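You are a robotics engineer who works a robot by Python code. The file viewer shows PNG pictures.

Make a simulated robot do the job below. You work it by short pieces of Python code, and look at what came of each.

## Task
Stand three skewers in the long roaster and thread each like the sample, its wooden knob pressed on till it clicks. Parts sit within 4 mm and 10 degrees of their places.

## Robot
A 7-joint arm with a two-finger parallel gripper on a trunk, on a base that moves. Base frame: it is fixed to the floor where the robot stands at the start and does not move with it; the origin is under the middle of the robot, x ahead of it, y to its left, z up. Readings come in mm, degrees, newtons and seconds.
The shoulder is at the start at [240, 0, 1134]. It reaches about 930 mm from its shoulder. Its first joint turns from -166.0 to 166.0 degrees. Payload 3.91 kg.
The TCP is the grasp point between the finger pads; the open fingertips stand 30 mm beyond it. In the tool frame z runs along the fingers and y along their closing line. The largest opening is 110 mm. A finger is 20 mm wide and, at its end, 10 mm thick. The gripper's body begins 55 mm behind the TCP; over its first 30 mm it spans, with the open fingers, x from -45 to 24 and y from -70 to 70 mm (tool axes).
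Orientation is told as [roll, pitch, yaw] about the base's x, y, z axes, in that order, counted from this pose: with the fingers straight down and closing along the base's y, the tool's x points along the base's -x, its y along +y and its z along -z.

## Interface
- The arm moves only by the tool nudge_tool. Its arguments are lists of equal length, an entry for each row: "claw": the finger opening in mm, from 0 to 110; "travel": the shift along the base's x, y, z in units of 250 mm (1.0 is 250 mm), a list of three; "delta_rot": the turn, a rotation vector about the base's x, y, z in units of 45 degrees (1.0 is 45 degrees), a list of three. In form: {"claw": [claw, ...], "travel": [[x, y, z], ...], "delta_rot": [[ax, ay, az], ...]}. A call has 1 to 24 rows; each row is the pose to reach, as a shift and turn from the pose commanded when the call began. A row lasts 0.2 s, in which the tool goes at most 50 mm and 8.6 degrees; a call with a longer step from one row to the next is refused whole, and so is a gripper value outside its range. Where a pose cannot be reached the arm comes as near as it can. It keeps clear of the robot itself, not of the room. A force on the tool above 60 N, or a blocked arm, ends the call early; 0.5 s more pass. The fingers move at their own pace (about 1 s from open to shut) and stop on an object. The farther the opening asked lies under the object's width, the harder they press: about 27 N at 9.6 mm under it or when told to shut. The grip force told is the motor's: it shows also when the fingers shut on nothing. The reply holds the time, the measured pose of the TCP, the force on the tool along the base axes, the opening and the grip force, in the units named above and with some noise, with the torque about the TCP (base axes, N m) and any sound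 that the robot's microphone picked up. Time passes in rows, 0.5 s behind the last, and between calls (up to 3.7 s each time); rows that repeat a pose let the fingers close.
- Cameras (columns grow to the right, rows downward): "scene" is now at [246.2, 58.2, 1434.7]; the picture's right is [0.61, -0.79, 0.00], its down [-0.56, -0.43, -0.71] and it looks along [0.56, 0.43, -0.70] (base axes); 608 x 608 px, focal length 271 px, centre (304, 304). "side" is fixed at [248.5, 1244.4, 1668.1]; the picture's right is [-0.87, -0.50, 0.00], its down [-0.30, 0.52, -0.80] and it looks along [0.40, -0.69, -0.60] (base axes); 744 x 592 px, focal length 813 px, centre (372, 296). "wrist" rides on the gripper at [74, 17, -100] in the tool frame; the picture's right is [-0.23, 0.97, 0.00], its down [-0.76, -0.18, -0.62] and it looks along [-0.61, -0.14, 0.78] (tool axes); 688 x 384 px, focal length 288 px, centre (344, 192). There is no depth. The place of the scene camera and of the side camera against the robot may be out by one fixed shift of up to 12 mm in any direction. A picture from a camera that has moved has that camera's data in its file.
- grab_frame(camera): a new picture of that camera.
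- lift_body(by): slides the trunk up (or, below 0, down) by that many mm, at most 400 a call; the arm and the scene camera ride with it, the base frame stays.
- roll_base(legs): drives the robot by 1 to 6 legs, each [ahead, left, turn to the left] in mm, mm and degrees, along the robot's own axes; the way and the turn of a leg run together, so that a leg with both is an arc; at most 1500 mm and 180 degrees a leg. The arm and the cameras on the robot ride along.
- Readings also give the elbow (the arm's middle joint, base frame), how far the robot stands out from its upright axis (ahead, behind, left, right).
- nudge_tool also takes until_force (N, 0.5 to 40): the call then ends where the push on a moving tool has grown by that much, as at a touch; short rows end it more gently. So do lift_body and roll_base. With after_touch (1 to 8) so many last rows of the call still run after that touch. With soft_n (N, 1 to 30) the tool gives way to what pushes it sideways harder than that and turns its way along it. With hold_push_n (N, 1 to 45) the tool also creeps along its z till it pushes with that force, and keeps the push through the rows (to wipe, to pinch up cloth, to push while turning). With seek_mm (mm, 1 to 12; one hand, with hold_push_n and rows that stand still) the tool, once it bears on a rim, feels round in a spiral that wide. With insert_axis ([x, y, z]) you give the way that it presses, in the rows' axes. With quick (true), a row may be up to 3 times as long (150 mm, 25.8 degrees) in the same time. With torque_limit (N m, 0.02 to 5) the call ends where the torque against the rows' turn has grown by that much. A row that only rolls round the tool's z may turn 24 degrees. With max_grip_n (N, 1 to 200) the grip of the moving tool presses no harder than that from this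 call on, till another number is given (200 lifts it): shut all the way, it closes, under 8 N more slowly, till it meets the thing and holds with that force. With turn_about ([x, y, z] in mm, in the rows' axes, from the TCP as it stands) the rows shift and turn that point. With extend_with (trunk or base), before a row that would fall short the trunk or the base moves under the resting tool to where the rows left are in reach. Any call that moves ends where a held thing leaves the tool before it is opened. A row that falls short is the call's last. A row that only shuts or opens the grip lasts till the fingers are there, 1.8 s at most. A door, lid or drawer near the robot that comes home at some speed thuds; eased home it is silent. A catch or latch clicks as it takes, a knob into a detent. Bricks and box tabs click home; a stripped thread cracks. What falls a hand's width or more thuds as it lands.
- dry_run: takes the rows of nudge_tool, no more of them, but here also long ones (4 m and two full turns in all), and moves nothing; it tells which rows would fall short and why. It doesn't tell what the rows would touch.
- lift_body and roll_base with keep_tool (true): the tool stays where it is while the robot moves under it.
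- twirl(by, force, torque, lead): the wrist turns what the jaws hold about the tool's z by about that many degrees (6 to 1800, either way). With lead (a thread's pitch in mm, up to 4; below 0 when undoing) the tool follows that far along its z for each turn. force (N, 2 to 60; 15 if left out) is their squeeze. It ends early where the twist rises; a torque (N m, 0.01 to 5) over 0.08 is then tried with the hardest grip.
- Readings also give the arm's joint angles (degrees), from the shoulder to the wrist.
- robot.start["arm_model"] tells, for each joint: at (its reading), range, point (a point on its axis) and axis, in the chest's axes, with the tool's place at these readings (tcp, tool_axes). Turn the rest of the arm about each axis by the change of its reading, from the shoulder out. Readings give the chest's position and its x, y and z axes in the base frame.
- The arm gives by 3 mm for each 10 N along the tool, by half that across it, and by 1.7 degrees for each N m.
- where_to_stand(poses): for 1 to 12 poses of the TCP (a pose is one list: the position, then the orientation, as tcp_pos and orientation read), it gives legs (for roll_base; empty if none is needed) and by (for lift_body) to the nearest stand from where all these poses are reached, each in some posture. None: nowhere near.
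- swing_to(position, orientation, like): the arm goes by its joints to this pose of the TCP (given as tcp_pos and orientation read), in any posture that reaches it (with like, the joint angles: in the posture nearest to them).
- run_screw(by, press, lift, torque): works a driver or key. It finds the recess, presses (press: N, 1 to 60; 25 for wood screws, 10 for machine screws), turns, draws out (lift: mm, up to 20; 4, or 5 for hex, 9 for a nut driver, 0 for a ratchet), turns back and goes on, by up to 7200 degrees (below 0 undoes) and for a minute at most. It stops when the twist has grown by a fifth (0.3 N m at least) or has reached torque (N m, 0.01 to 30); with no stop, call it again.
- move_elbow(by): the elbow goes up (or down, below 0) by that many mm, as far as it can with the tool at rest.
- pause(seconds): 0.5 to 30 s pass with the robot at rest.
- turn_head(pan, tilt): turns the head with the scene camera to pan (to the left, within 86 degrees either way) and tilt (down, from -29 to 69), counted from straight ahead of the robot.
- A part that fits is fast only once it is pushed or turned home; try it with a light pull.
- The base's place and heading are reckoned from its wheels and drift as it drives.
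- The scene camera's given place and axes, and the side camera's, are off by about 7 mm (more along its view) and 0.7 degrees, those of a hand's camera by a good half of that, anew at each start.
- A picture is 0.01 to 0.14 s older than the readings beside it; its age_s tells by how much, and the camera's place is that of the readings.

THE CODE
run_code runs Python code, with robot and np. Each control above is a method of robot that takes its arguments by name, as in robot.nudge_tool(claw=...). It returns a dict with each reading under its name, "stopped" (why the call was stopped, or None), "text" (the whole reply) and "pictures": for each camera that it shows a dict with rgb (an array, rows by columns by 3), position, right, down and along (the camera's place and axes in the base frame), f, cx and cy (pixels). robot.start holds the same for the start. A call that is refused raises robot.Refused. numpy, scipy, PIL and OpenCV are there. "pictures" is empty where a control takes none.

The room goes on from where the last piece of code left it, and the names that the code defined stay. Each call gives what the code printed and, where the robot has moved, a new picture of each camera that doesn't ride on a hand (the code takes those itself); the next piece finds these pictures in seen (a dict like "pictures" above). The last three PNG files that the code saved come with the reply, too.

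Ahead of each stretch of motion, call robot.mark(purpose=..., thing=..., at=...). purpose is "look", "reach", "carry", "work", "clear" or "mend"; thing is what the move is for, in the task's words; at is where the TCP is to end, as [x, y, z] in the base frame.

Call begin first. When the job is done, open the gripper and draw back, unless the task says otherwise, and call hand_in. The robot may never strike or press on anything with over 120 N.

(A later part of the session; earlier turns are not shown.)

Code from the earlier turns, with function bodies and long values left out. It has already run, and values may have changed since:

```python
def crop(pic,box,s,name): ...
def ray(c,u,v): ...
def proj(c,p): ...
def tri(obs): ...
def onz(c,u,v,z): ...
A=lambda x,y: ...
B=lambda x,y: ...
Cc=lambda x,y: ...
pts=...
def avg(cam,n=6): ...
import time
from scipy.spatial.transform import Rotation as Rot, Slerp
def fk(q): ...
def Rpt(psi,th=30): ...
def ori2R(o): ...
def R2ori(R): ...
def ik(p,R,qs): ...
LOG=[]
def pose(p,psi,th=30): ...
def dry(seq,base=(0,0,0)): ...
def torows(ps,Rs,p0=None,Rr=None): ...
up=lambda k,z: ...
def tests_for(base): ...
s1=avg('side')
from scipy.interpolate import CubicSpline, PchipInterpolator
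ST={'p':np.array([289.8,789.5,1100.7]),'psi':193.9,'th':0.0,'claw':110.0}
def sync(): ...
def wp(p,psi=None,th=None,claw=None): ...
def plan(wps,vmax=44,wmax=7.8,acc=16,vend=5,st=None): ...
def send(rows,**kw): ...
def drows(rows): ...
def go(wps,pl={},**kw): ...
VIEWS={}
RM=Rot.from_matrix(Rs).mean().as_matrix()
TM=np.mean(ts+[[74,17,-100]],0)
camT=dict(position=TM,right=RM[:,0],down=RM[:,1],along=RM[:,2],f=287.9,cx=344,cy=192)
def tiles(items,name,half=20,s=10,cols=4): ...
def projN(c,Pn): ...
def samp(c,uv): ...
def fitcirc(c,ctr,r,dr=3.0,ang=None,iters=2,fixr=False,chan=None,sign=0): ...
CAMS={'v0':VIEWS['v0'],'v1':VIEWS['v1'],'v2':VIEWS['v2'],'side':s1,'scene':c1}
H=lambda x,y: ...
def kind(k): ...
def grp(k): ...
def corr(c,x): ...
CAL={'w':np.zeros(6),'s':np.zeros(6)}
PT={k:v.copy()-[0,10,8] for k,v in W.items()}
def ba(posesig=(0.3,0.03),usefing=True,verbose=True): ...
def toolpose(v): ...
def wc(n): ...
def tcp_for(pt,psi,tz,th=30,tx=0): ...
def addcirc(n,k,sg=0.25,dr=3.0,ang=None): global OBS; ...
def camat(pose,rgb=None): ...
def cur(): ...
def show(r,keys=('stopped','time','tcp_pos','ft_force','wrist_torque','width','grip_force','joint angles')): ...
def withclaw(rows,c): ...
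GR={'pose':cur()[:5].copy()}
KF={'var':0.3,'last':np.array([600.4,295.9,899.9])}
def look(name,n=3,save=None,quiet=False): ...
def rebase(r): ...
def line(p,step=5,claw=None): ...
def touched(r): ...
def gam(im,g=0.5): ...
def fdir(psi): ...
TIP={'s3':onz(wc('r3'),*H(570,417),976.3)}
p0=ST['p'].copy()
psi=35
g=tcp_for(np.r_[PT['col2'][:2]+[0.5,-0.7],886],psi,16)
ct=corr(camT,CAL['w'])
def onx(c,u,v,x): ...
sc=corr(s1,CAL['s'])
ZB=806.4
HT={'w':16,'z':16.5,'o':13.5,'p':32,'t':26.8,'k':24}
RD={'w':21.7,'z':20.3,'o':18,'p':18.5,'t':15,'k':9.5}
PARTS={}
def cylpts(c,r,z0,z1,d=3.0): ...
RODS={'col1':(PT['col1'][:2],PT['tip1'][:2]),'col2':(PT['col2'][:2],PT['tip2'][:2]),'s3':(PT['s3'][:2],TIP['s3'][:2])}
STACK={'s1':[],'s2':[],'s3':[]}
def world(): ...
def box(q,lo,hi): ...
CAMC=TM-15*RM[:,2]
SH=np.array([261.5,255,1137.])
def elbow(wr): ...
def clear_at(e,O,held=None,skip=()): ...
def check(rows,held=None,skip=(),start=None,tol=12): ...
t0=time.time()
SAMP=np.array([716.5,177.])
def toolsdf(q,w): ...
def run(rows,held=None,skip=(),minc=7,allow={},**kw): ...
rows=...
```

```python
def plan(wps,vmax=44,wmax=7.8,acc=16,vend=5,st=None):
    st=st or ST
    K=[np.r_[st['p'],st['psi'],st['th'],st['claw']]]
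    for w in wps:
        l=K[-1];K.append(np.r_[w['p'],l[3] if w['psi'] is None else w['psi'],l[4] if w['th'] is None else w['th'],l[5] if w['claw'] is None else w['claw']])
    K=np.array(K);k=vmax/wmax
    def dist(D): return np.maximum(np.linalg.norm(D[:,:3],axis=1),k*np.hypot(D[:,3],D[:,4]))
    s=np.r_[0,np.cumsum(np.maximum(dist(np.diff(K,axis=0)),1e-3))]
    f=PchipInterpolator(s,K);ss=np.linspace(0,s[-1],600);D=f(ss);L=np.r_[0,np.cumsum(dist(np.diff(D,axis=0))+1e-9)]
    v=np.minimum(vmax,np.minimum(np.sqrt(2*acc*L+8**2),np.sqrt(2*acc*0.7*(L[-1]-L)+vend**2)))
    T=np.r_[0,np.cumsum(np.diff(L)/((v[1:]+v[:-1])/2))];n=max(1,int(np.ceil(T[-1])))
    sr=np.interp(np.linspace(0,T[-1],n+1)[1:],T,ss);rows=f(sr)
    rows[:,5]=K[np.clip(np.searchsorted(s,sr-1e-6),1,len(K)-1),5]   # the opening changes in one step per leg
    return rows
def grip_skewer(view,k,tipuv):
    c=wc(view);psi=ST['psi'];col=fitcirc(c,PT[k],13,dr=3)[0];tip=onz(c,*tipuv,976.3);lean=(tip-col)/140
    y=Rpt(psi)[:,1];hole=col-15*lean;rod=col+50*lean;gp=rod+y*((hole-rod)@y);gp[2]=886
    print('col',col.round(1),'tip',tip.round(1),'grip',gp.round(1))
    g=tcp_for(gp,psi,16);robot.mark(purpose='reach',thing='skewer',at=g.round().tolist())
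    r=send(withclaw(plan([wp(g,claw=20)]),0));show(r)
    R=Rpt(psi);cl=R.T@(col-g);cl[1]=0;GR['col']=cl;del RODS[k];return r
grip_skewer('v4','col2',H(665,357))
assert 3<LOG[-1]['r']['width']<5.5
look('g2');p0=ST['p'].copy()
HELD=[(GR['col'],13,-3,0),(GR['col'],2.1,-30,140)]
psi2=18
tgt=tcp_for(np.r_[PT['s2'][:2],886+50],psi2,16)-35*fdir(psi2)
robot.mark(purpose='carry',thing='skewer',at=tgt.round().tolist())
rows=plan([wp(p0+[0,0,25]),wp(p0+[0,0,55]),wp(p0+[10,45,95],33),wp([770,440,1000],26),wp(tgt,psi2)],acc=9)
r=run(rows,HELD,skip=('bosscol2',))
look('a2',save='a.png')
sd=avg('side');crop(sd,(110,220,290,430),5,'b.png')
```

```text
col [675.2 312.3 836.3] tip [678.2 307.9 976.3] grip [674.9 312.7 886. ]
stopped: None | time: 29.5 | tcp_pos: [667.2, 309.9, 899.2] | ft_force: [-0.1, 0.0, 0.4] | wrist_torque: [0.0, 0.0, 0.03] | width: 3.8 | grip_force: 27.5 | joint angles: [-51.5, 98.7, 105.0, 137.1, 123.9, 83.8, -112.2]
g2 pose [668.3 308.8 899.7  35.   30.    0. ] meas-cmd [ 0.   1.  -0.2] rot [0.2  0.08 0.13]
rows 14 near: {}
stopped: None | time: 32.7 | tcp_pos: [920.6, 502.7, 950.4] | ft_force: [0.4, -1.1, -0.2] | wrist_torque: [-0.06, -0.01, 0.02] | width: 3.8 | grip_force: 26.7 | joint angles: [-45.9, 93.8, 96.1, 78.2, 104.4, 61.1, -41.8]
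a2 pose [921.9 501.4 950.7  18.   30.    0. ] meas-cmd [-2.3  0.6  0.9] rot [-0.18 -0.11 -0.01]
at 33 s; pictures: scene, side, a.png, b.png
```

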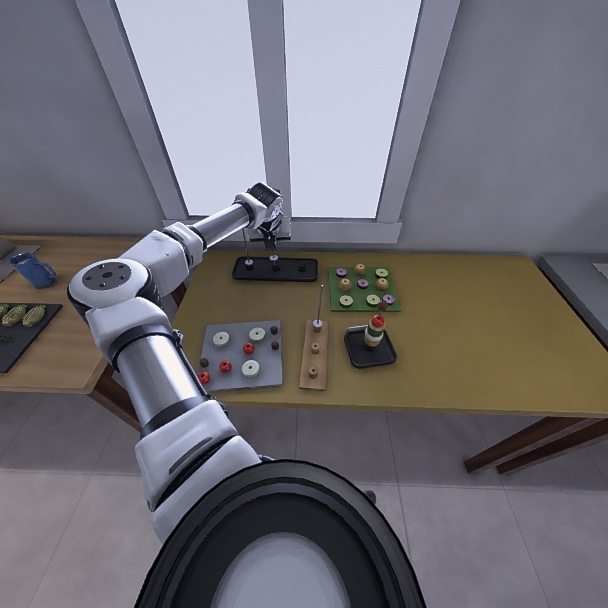

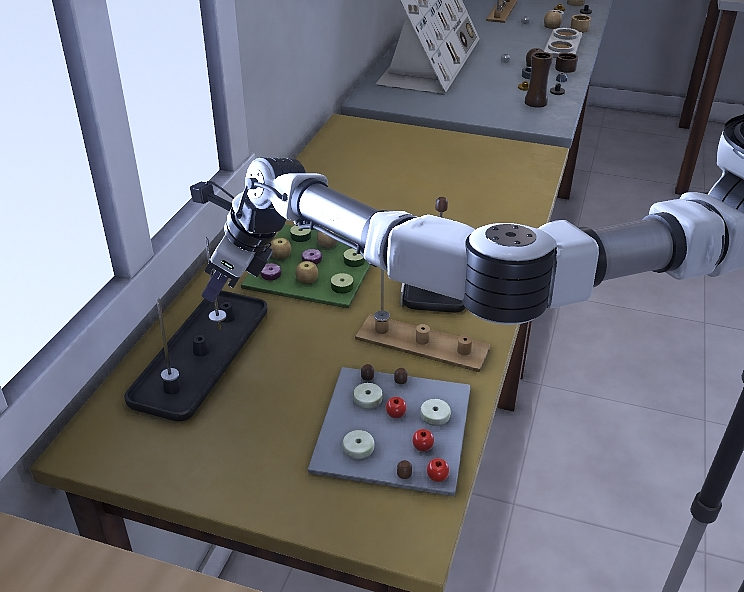

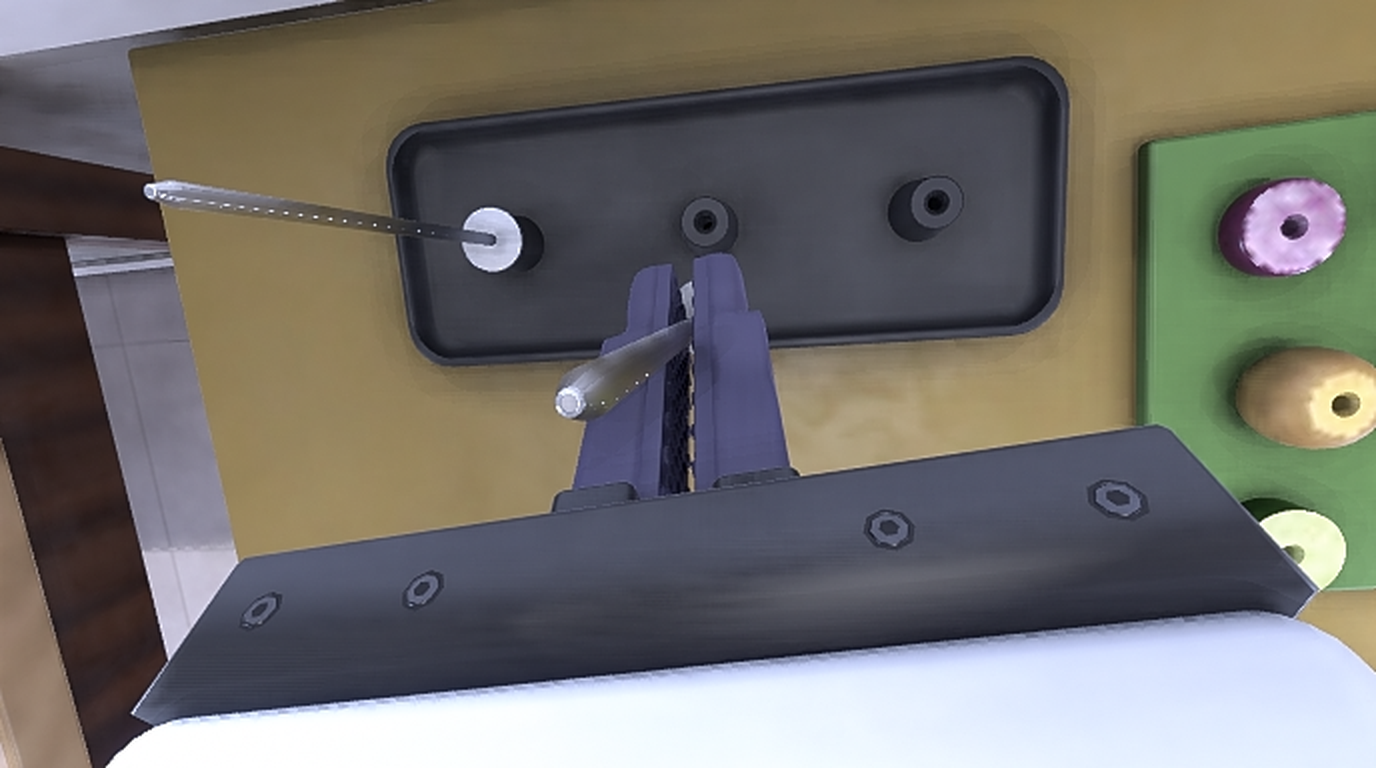

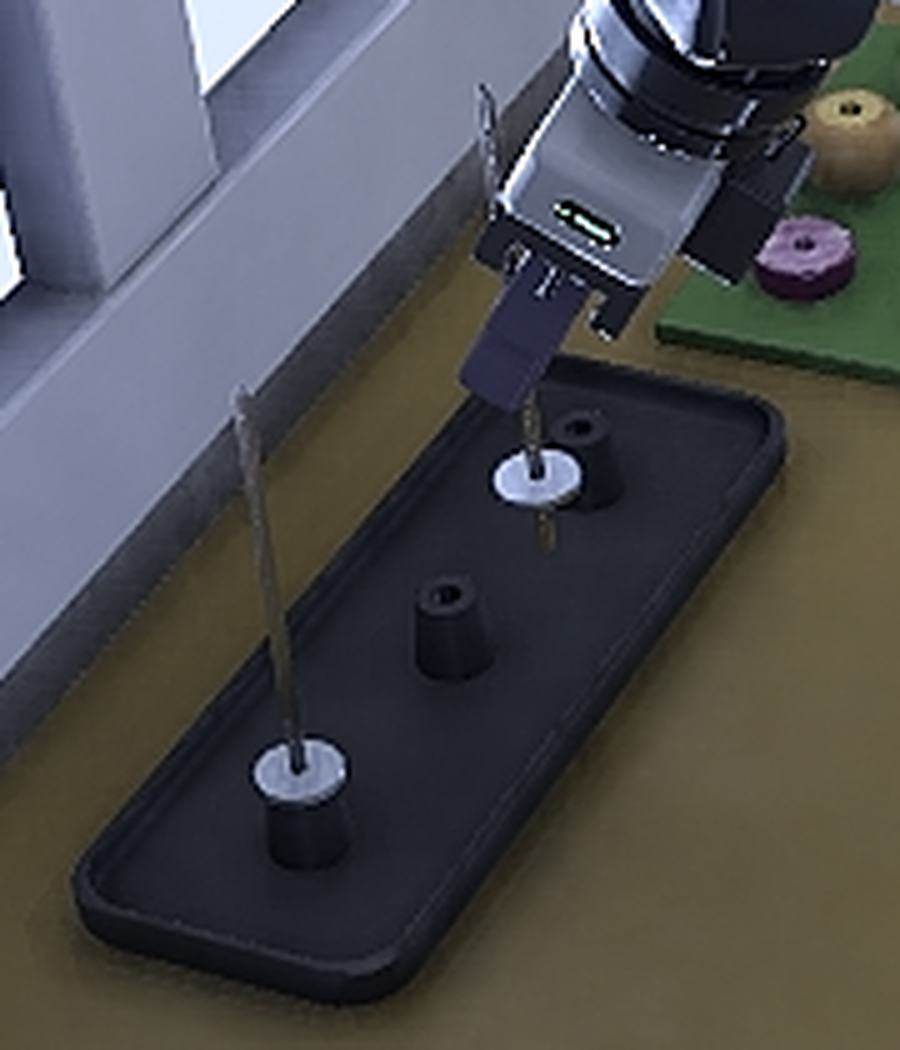

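```python
ct=corr(camT,CAL['w']);R30=Rpt(0)
def hl(p): # tool point -> (ahead, left, up) from the TCP at the 30 degree lean
    return R30@p
def ring(ctr_t,r,n=72):
    a=np.linspace(0,2*np.pi,n);return projN(ct,(hl(ctr_t)+np.c_[r*np.cos(a),r*np.sin(a),0*a])@R30)
print(hl(GR['col']))
its=[(CAMS[n]['rgb'],(335,165),list(ring(GR['col'],13))+[(*proj(ct,(hl(GR['col'])+[0,0,z])@R30),(255,0,0)) for z in range(0,141,10)],n) for n in ('g1','a3','g2','a2')]
tiles(its,'a.png',half=45,s=8,cols=2)
c=CAMS['a2'];colw=c['tp']+c['tR']@GR['col'];sc=corr(sd,CAL['s'])
ctr,r_,rms,e=fitcirc(sc,colw,13,dr=4);print('side collar minus predicted',(ctr-colw).round(1),r_,rms)
its=[addcirc('a2',k,dr=2) for k in ('s2','s1')]
print(fitcirc(wc('a2'),np.r_[PT['s3'][:2],836.3],13)[:3],onz(wc('a2'),*H(150,190),976.3))
```

```text
[  8.03313405   0.         -63.55019675]
side collar minus predicted [-0.5  0.8  0. ] 13.044876983704386 0.16075312715957146
a2 s2 at [963.7 513.9 832.3] d [-1.3 -0.2] r 9.39 rms 0.09
a2 s1 at [980.7 425.6 832.3] d [-1.1  0.1] r 9.38 rms 0.09
(array([946.24199907, 601.95346509, 836.3       ]), np.float64(13.139608605005014), 0.10661002056444602) [943.99233525 600.95317799 976.3       ]
at 33 s; pictures: a.png
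```

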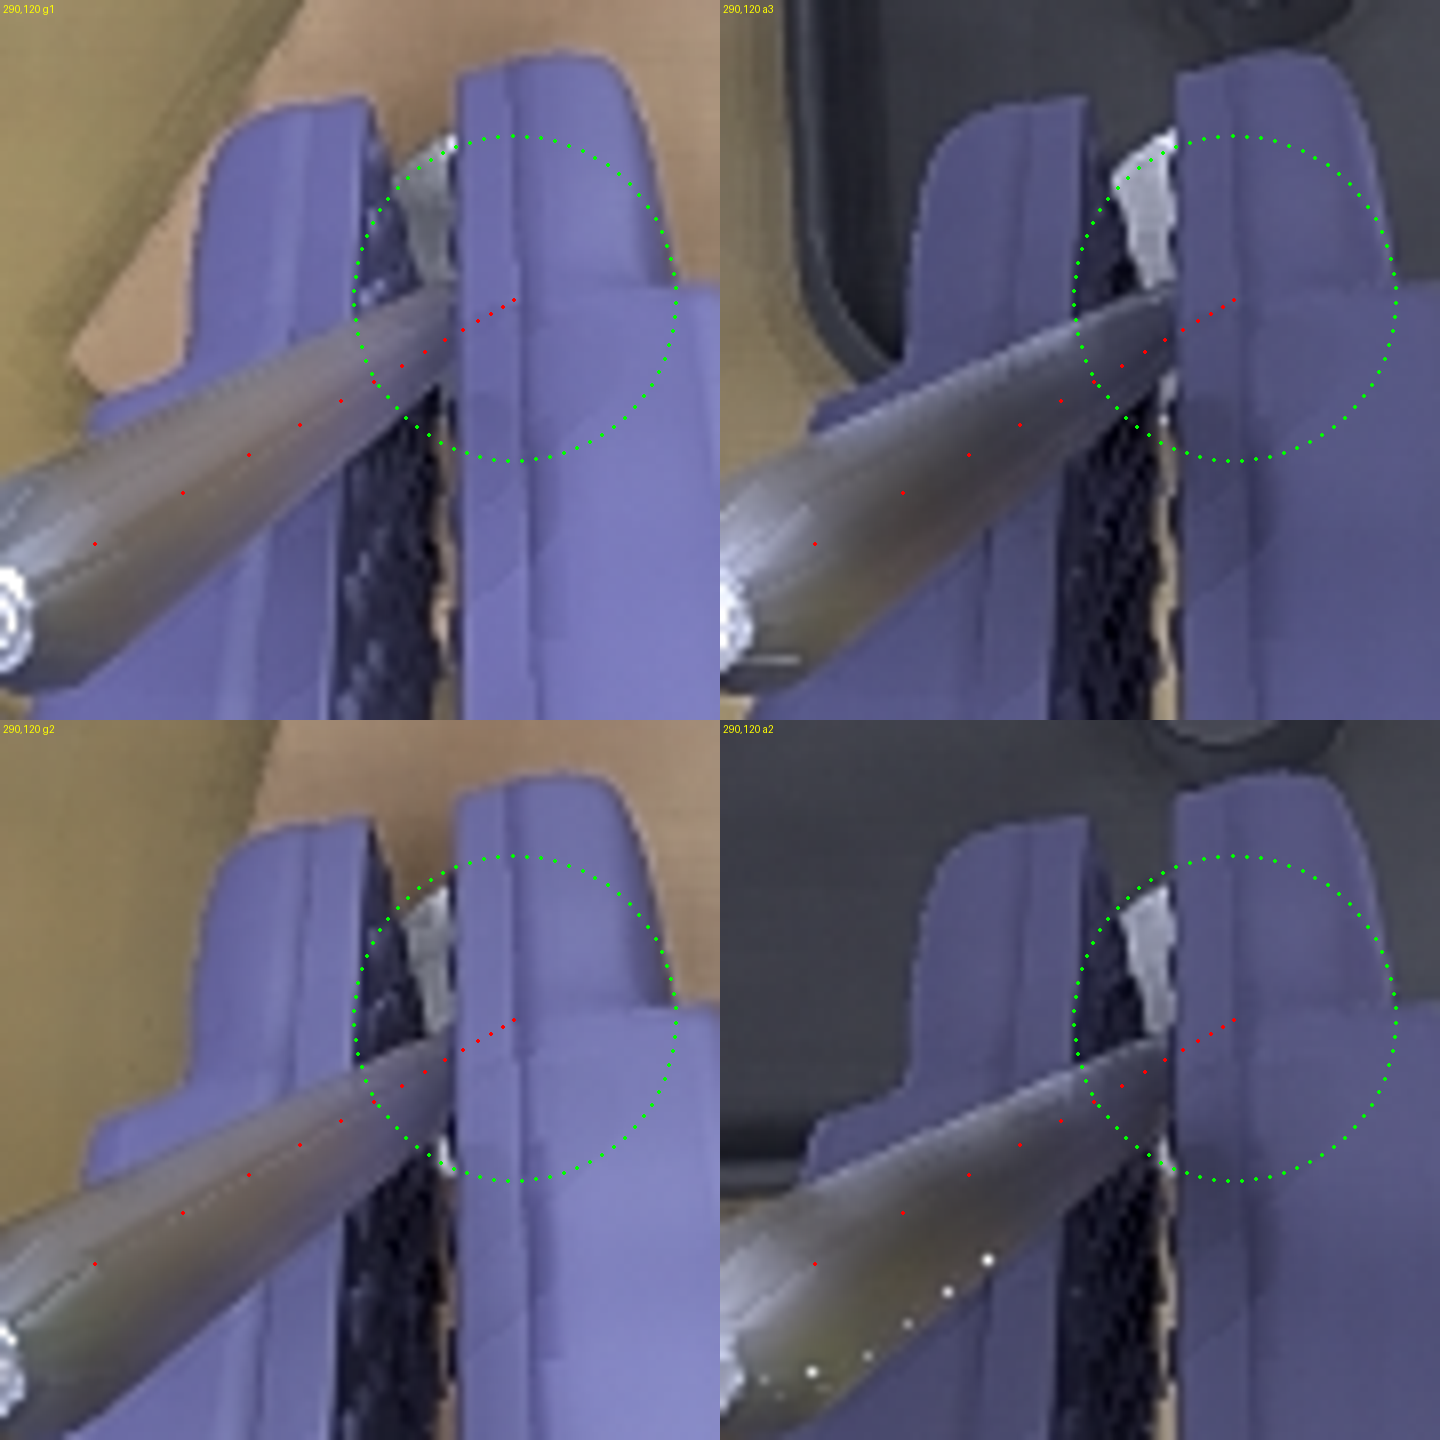

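```python
def stand(seat):
    robot.mark(purpose='carry',thing='skewer',at=seat.round().tolist())
    r=go([wp(seat+[0,0,41]-5*fdir(ST['psi'])),wp(seat+[0,0,32])]);show(r)
    p0=ST['p'].copy();r=send(line(seat+[0,0,-1.5],4),until_force=8);show(r)
    if 'stopped in row' in r['text']: ST['p'][2]=r['tcp_pos'][2];sync();KF['var']=0.7
    return r
seat=np.array([965.0,514.2,836.3])-Rpt(ST['psi'])@GR['col'];print(seat)
r=stand(seat)
sd=avg('side');crop(sd,(130,240,250,400),6,'b.png')
```

```text
[957.36003551 511.71762506 899.85019675]
stopped: None | time: 33.8 | tcp_pos: [958.2, 510.0, 932.1] | ft_force: [-0.3, 0.5, -0.6] | wrist_torque: [0.0, 0.02, 0.02] | width: 3.8 | grip_force: 27.3 | joint angles: [-39.6, 91.2, 96.4, 66.5, 103.5, 59.2, -36.2]
stopped: stopped in row 5: the force on the tool changed by as much as was asked; the commanded pose now lies on the row's line, as far along as the tool got | time: 35.2 | tcp_pos: [959.3, 510.0, 924.4] | ft_force: [-0.4, 0.7, 1.0] | wrist_torque: [0.01, -0.04, 0.0] | width: 3.8 | grip_force: 26.6 | joint angles: [-39.4, 90.7, 96.8, 66.2, 103.9, 58.6, -36.3]
  >> ["stopped in row 5: the force on the tool changed by as much as was asked; the commanded pose now lies on the row's line, as far along as the tool got"]
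at 35 s; pictures: scene, side, b.png
```

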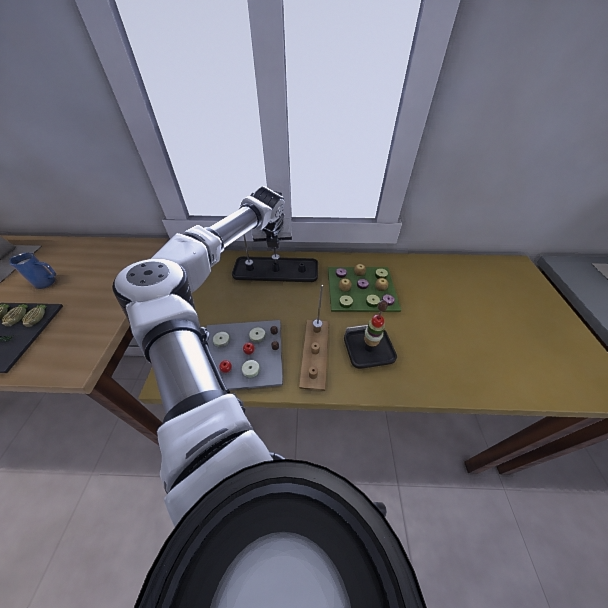

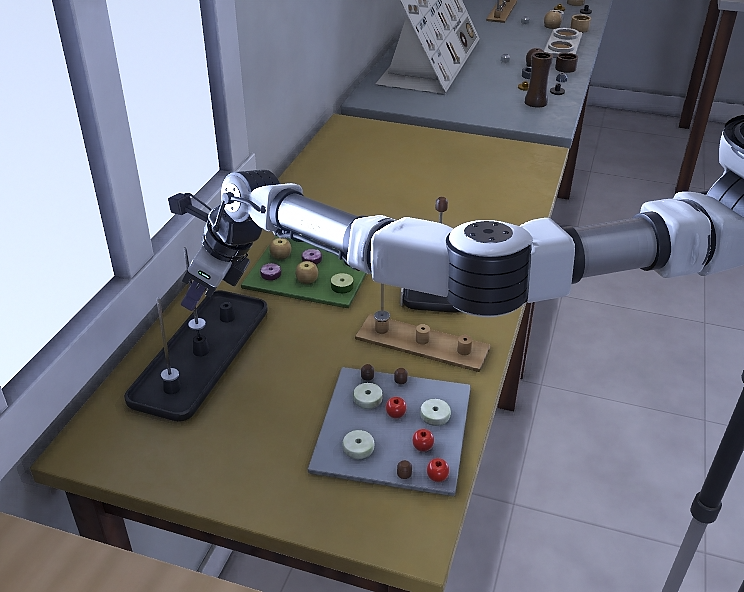

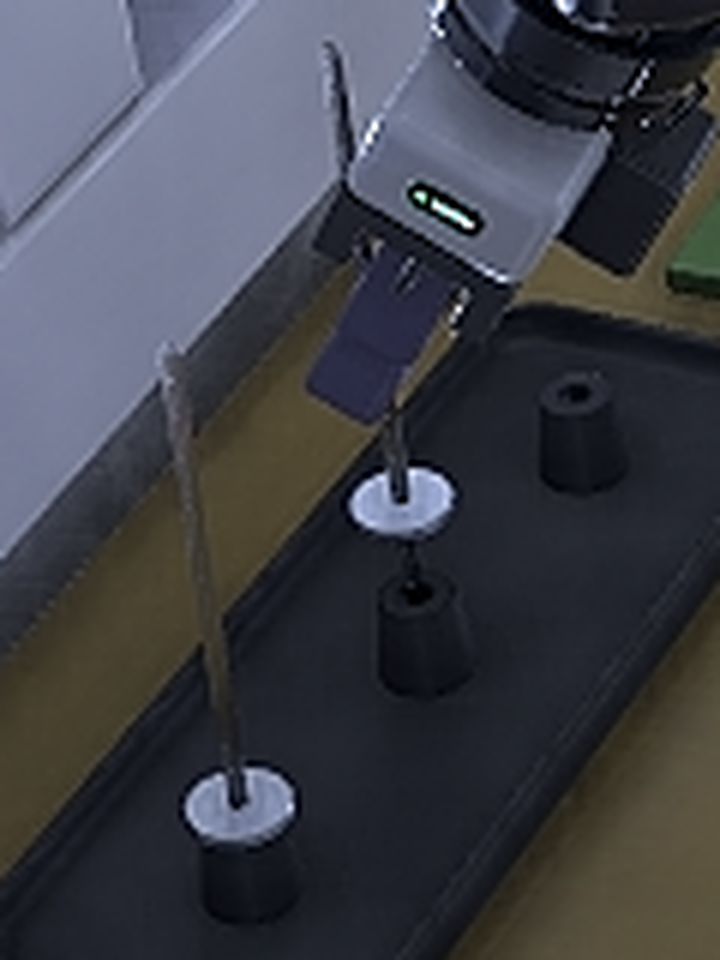

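```python
print('cmd',ST['p'])
pc=ST['p'].copy();look('i2',save='a.png')
its=[addcirc('i2','s1',dr=2)]
print(fitcirc(wc('i2'),np.r_[PT['s3'][:2],836.3],13)[:3])
c=CAMS['i2'];colw=c['tp']+c['tR']@GR['col']-1.3*fdir(18);print('collar pred',colw)
sd=avg('side',8);sc=corr(sd,CAL['s']);print(fitcirc(sc,colw,13,dr=4)[:3],fitcirc(sc,np.r_[PT['s3'][:2],836.3],13,dr=3)[:3])
tiles([(gam(sd['rgb']),proj(sc,PT['s2'])+[0,-5],[proj(sc,PT['s2']),(*proj(sc,colw),(255,0,0))]),(CAMS['i2']['rgb'],(335,160),list(ring(GR['col'],13)))],'b.png',half=25,s=14,cols=2)
```

```text
cmd [957.36003551 511.71762506 924.4       ]
i2 pose [958.5 509.9 924.4  18.   30.    0. ] meas-cmd [ 1.6 -2.5 -0. ] rot [-0.04 -0.24  0.04]
i2 s1 at [980.5 425.9 832.3] d [-1.3  0.5] r 9.82 rms 0.12
(array([945.90258476, 602.2561265 , 836.3       ]), np.float64(13.100262041438215), 0.08663885517379377)
collar pred [965.13864218 511.9334069  860.86522278]
(array([967.08843023, 511.60248829, 860.86522278]), np.float64(13.041402719994363), 0.18921464760858342) (array([947.02735111, 602.34506363, 836.3       ]), np.float64(13.057820553485358), 0.22630404613539135)
at 35 s; pictures: a.png, b.png
```

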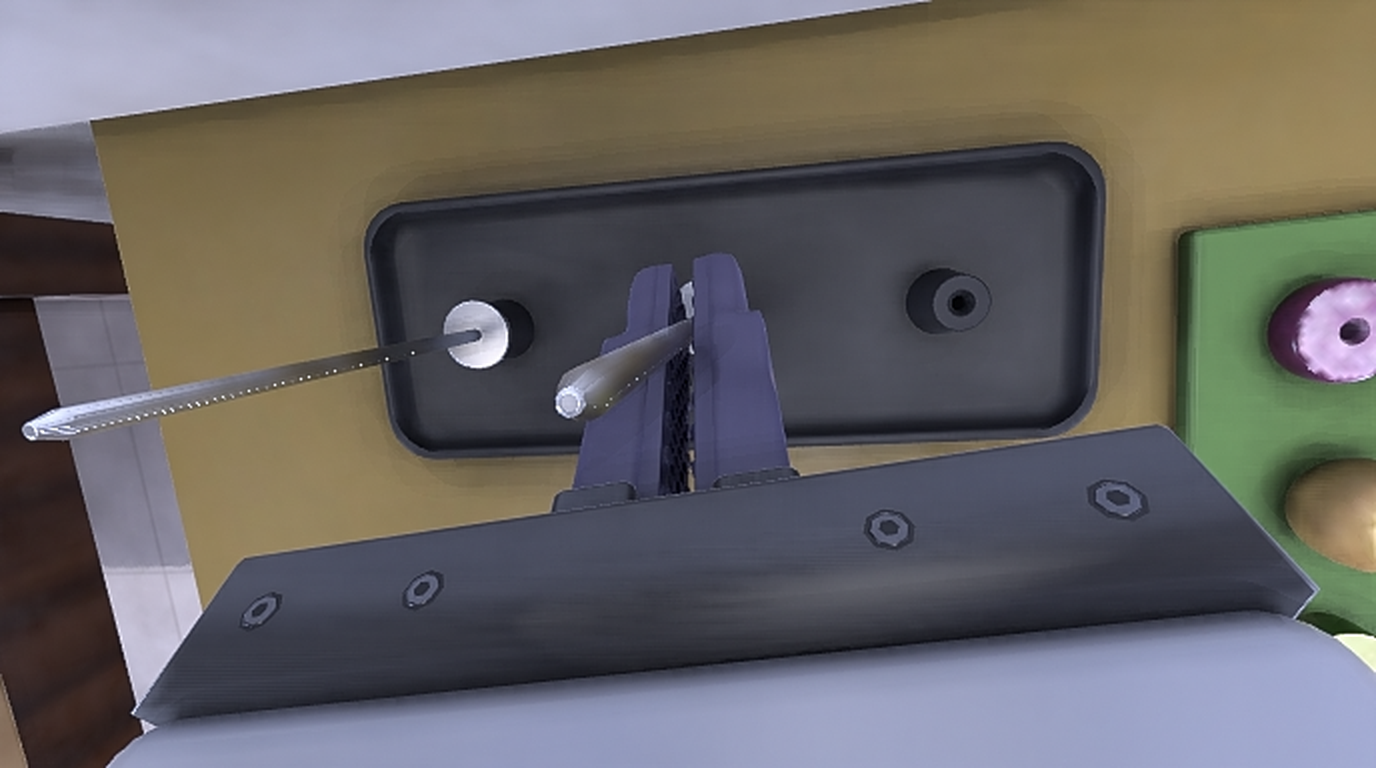

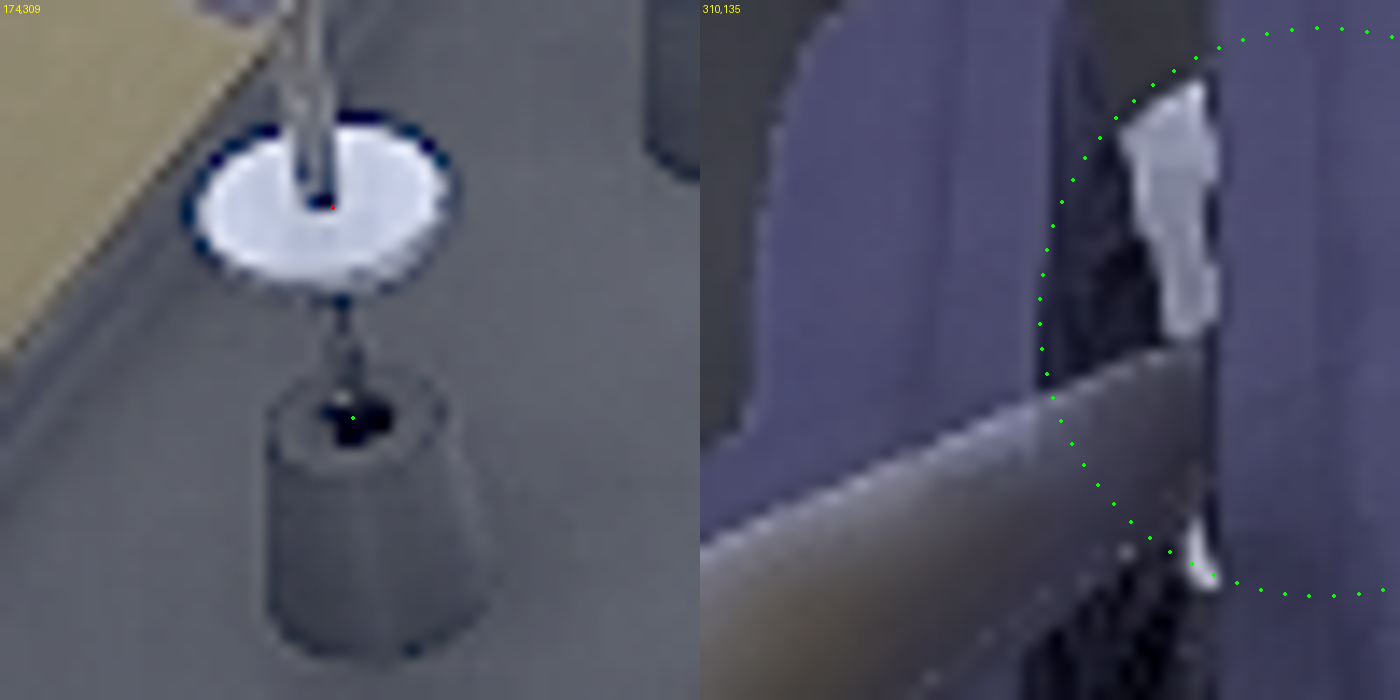

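```python
def shift_down(d,zend,force=8,step=3.5):
    p=ST['p']+[d[0],d[1],0];n=max(1,int(np.ceil((p[2]-1-zend)/step)))
    rows=np.tile(cur(),(n+2,1));rows[:,:3]=p;rows[1,2]-=1;rows[2:,2]=np.linspace(p[2]-1,zend,n+1)[1:]
    r=send(rows,until_force=force);show(r)
    if r['stopped']: ST['p'][2]=r['tcp_pos'][2];sync();KF['var']=0.7
    return r
r=shift_down([-1.8,2.3],seat[2]-1.5)
sd=avg('side');crop(sd,(130,240,250,400),6,'b.png')
```

```text
stopped: None | time: 37.5 | tcp_pos: [956.9, 513.3, 899.4] | ft_force: [-1.9, -3.0, 3.5] | wrist_torque: [-0.18, 0.08, -0.03] | width: 3.8 | grip_force: 27.1 | joint angles: [-39.5, 88.7, 97.9, 65.7, 105.0, 56.9, -36.2]
at 38 s; pictures: scene, side, b.png
```

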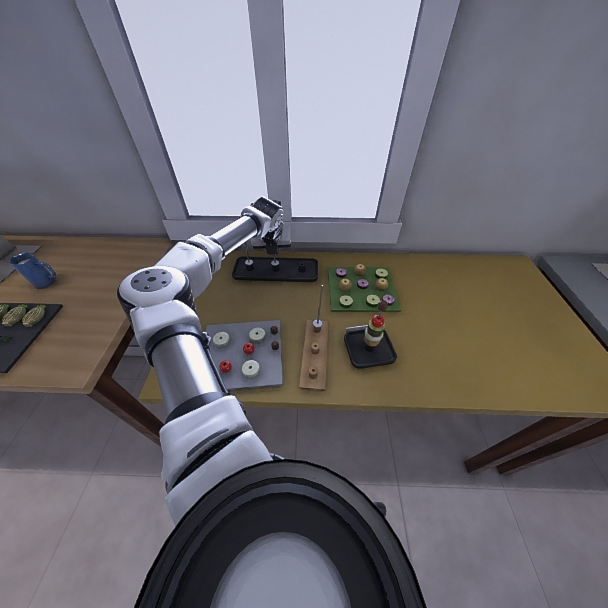

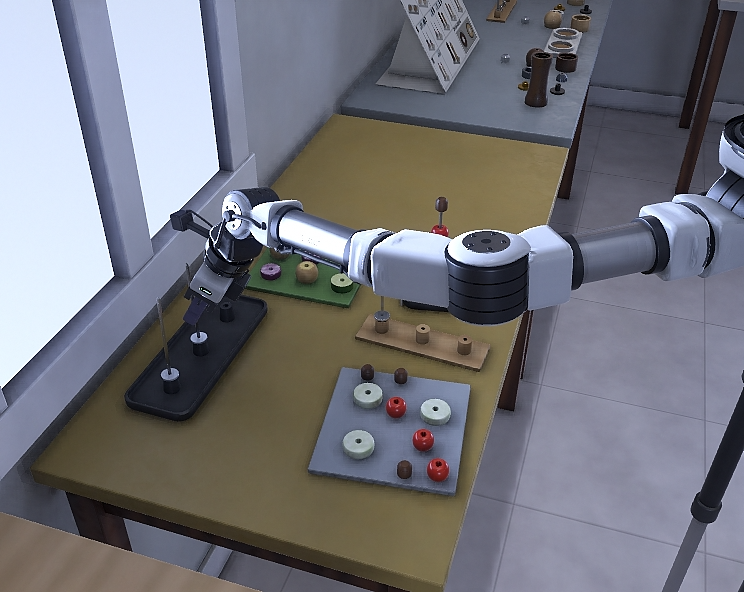

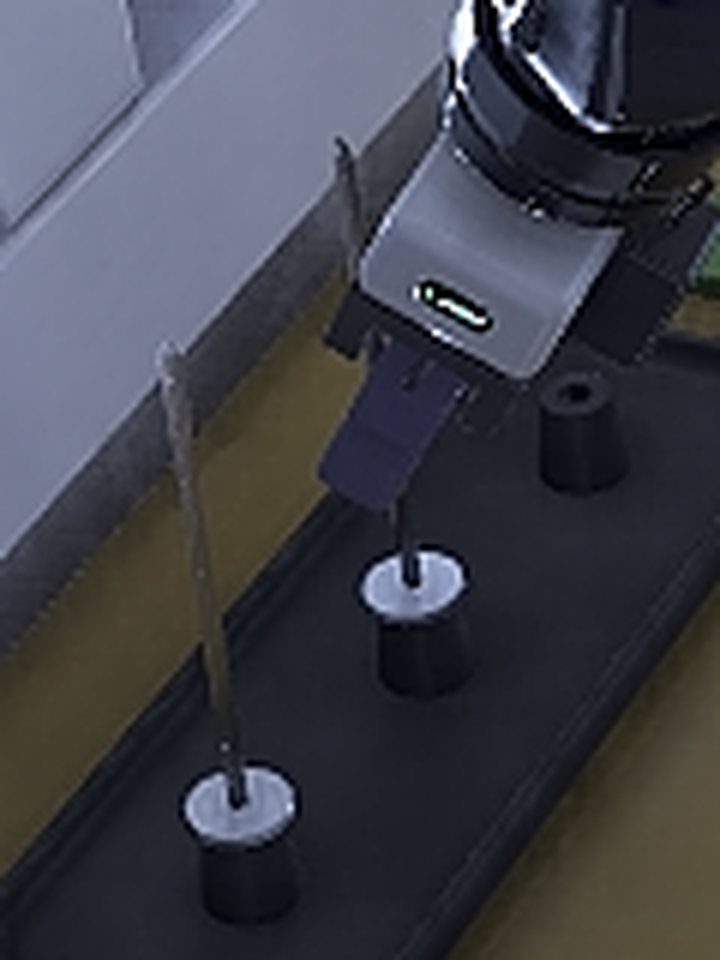

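```python
robot.mark(purpose='clear',thing='skewer',at=(ST['p']-22*fdir(18)+[0,0,10]).round().tolist())
e=cur();e[:2]+=[-0.3,-0.6];e[5]=34
r=send([e]);show(r)
look('r2',save='a.png')
print('collar wrist',fitcirc(wc('r2'),np.r_[PT['s2'][:2],836.3],13,dr=3)[:3],fitcirc(wc('r2'),np.r_[PT['s3'][:2],836.3],13,dr=3)[:3])
its=[addcirc('r2','s1',dr=2)]
for L in LOG:
    rr=L['r'];ax=np.array(rr['chest axes']).T;p,R,_=fk(np.array(rr['joint angles']));pf=ax@p+rr['chest position']
    print(rr['time'],'cmd',L['cmd'][:3].round(1),'read-cmd',(rr['tcp_pos']-L['cmd'][:3]).round(1),'fk-cmd',(pf-L['cmd'][:3]).round(1),rr['chest position'],rr['chest axes'][0][1:],rr['chest axes'][1][2],rr['robot x, y, heading'])
```

```text
stopped: None | time: 38.7 | tcp_pos: [955.5, 514.3, 898.1] | ft_force: [0.3, 0.6, 1.0] | wrist_torque: [0.01, 0.01, 0.01] | width: 34.0 | grip_force: 0.0 | joint angles: [-39.7, 88.8, 98.2, 66.1, 105.5, 56.8, -36.7]
r2 pose [955.8 512.3 898.3  18.   30.   34. ] meas-cmd [-1.1  1.4 -0. ] rot [ 0.21  0.06 -0.09]
collar wrist (array([964.09926008, 513.00240503, 836.3       ]), np.float64(13.026514961072364), 0.06664382430342375) (array([946.70431261, 601.190541  , 836.3       ]), np.float64(13.169621007071884), 0.07324663572079437)
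r2 s1 at [981.4 423.9 832.3] d [-0.4 -1.5] r 9.87 rms 0.07
8.9 cmd [ 560.  530. 1065.] read-cmd [ 1.3 -1.4 -0.7] fk-cmd [ 1.  -2.8  1.4] [164.0, 229.9, 1138.1] [0.2412, 0.0] 0.0 [29.9, 198.3, 14.0]
11.3 cmd [ 600.  300. 1040.] read-cmd [ 1.6 -2.3 -2.4] fk-cmd [ 1.5 -2.2 -3.1] [164.5, 230.9, 1137.1] [0.2412, 0.0] 0.0 [29.9, 198.3, 14.0]
13.2 cmd [602.6 294.7 924.9] read-cmd [-2.9  1.3  0.3] fk-cmd [-1.4  2.  -0.6] [164.5, 230.9, 1137.0] [0.2412, 0.0] 0.0 [29.9, 198.3, 14.0]
14.7 cmd [600.4 295.9 899.9] read-cmd [-1.7  0.3  1.6] fk-cmd [-0.5  1.1  0.2] [164.5, 230.9, 1137.0] [0.2412, 0.0] 0.0 [29.9, 198.3, 14.0]
18.5 cmd [904.6 589.  954.9] read-cmd [-0.9  1.8  3.1] fk-cmd [-0.9  2.2  2.3] [164.5, 230.9, 1137.0] [0.2412, 0.0] 0.0 [29.9, 198.3, 14.0]
19.6 cmd [939.4 599.  932.7] read-cmd [ 0.1  2.8 -0.2] fk-cmd [ 0.1  1.8 -1.9] [164.5, 230.9, 1137.0] [0.2412, 0.0] 0.0 [29.9, 198.3, 14.0]
20.9 cmd [939.4 599.  898.2] read-cmd [-0.2  1.1 24.2] fk-cmd [ 0.1  1.6 24.4] [164.5, 230.9, 1137.0] [0.2412, 0.0] 0.0 [29.9, 198.3, 14.0]
22.9 cmd [939.5 597.8 898.2] read-cmd [-0.7  2.   2.7] fk-cmd [-0.3  1.   1.8] [164.2, 230.9, 1137.1] [0.2412, 0.0004] 0.0 [29.9, 198.3, 14.0]
23.8 cmd [939.5 598.6 898.2] read-cmd [-1.6 -0.1 -0.3] fk-cmd [-1.1 -0.8 -0.8] [164.4, 230.8, 1137.0] [0.2411, 0.0002] 0.0 [29.9, 198.3, 14.0]
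27.6 cmd [669.3 307.5 924.9] read-cmd [0.6 0.2 1.1] fk-cmd [0.9 0.6 0.4] [164.8, 231.1, 1137.4] [0.2412, 0.0] 0.0 [29.9, 198.3, 14.0]
29.5 cmd [668.3 308.2 899.9] read-cmd [-1.1  1.7 -0.7] fk-cmd [0.5 3.  0. ] [164.8, 231.1, 1137.4] [0.2412, 0.0] 0.0 [29.9, 198.3, 14.0]
32.7 cmd [924.  500.8 949.9] read-cmd [-3.4  1.9  0.5] fk-cmd [-1.5  1.9  0.4] [164.8, 231.2, 1137.1] [0.2412, 0.0] 0.0 [29.9, 198.3, 14.0]
33.8 cmd [957.4 511.7 931.9] read-cmd [ 0.8 -1.7  0.2] fk-cmd [ 2. -1. -0.] [164.8, 231.1, 1137.1] [0.2412, 0.0] 0.0 [29.9, 198.3, 14.0]
35.2 cmd [957.4 511.7 898.4] read-cmd [ 1.9 -1.7 26. ] fk-cmd [ 2.7 -1.1 27. ] [164.5, 231.0, 1137.0] [0.2412, 0.0005] 0.0 [30.0, 198.3, 14.0]
37.5 cmd [956.7 512.2 898.4] read-cmd [0.2 1.1 1. ] fk-cmd [0.9 0.8 1.3] [164.5, 230.9, 1137.2] [0.2412, 0.0004] 0.0001 [29.9, 198.3, 14.0]
38.7 cmd [956.4 511.6 898.4] read-cmd [-0.9  2.7 -0.3] fk-cmd [0.3 2.9 0.2] [164.8, 231.1, 1137.1] [0.2412, 0.0] 0.0 [29.9, 198.3, 14.0]
at 39 s; pictures: scene, side, a.png
```

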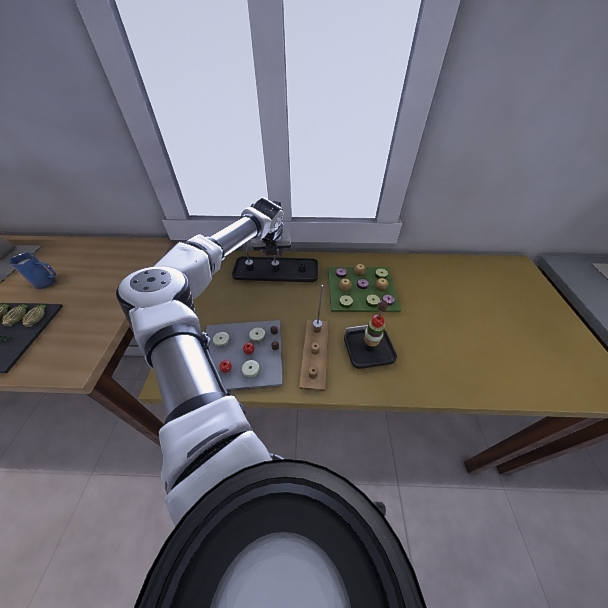

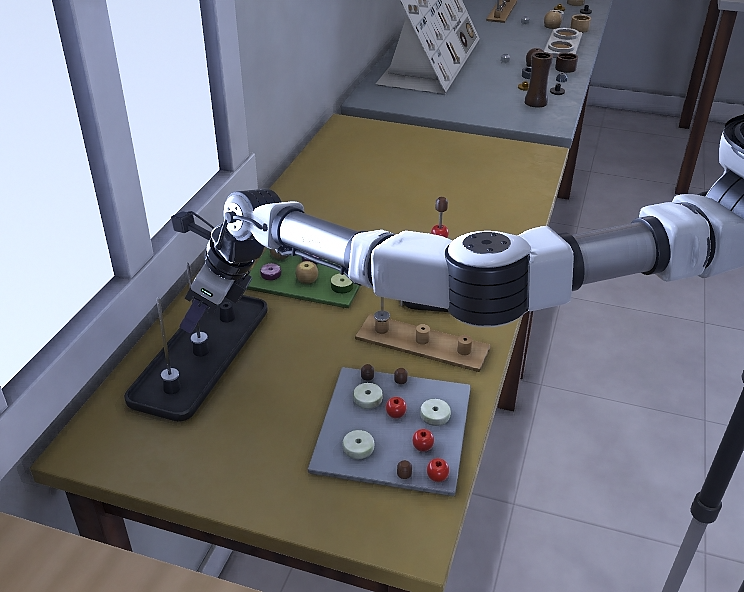

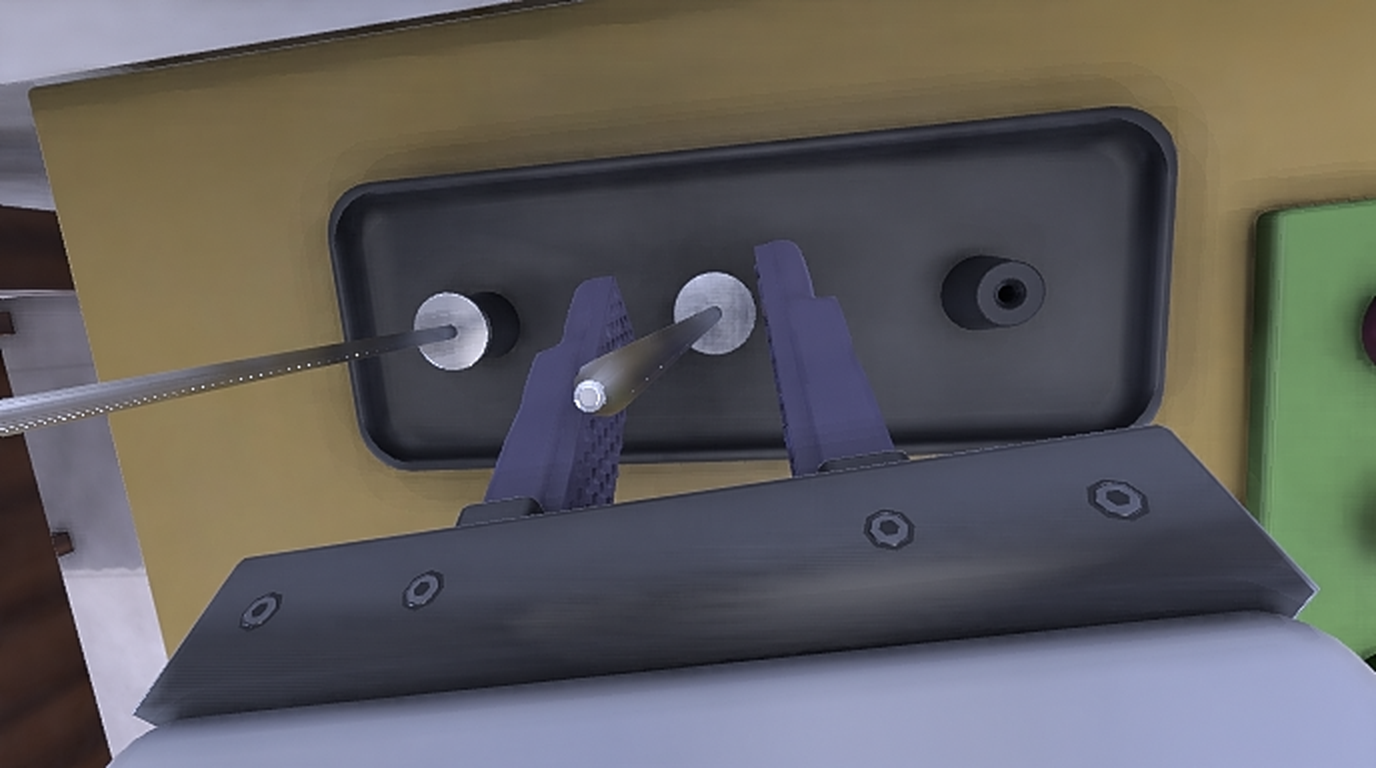

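```python
TIP['s2']=onz(wc('r2'),*H(589,396),976.3)+[0.3,1.2,0];print(TIP)
RODS['s2']=(PT['s2'][:2],TIP['s2'][:2])
ST['p']=ST['p']+[1.1,0.5,0];sync()
DEV={'d':np.zeros(3),'t':None}
def fkpos(rr):
    ax=np.array(rr['chest axes']).T;p,R,_=fk(np.array(rr['joint angles']));return ax@p+rr['chest position']-[0.7,0.1,-0.3]
def look(name,n=3,save=None,quiet=False,gain=0.15):
    v=avg('wrist',n);rr=v['r']=LOG[-1]['r'];VIEWS[name]=v
    p,R=toolpose(v);Rc=Rpt(ST['psi'],ST['th']);act=(p+np.array(rr['tcp_pos'])+fkpos(rr))/3;m=act-ST['p']
    if DEV['t']!=rr['time']:
        ST['p']=ST['p']+gain*m;sync();DEV['t']=rr['time']
    DEV['d']=0.85*(act-ST['p']);tp=ST['p']+DEV['d']
    e1=Rot.from_matrix(R@Rc.T).as_rotvec();e2=Rot.from_matrix(ori2R(rr['orientation'])@Rc.T).as_rotvec()
    Rt=Rot.from_rotvec((e1+e2)*0.4).as_matrix()@Rc;Rk=Rt@RM
    c=dict(position=tp+Rt@TM,right=Rk[:,0],down=Rk[:,1],along=Rk[:,2],f=287.9,cx=344,cy=192,rgb=v['rgb'],tp=tp,tR=Rt,w=rr['width']);CAMS[name]=c
    if not quiet: print(name,'pose',tp.round(1),ST['psi'],'meas-cmd',m.round(1),'rot',np.degrees((e1+e2)/2).round(2))
    if save: crop(v,(0,0,688,384),2,save)
    return c
p0=ST['p'].copy();psi=25
g=tcp_for(np.r_[PT['col1'][:2]+[0.5,-0.7],886],psi,16)
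robot.mark(purpose='reach',thing='skewer',at=g.round().tolist())
rows=plan([wp(p0-25*fdir(18)+[0,0,18]),wp([850,440,995],21,claw=34),wp(g+[22,28,135],24),wp(g+[0,0,112],psi),wp(g+[0,0,25],psi)])
r=run(rows,minc=5)
look('v5',save='a.png')
its=[addcirc('v5',k) for k in ('col1',)]
```

```text
{'s3': array([945.02527283, 600.02555581, 976.3       ]), 's2': array([964.16902518, 514.01028341, 976.3       ])}
rows 13 near: {'finger-rodcol1': 5.0}
stopped: None | time: 41.7 | tcp_pos: [737.2, 320.8, 925.3] | ft_force: [0.3, 1.1, 0.1] | wrist_torque: [0.0, 0.02, 0.02] | width: 34.0 | grip_force: 0.1 | joint angles: [-51.2, 99.5, 100.7, 126.8, 119.6, 75.7, -93.2]
v5 pose [737.7 319.7 925.1] 25.0 meas-cmd [-0.3  1.5  0.2] rot [ 0.26  0.09 -0.  ]
v5 col1 at [744.3 322.1 836.3] d [-0.4 -0.3] r 12.82 rms 0.09
at 42 s; pictures: scene, side, a.png
```

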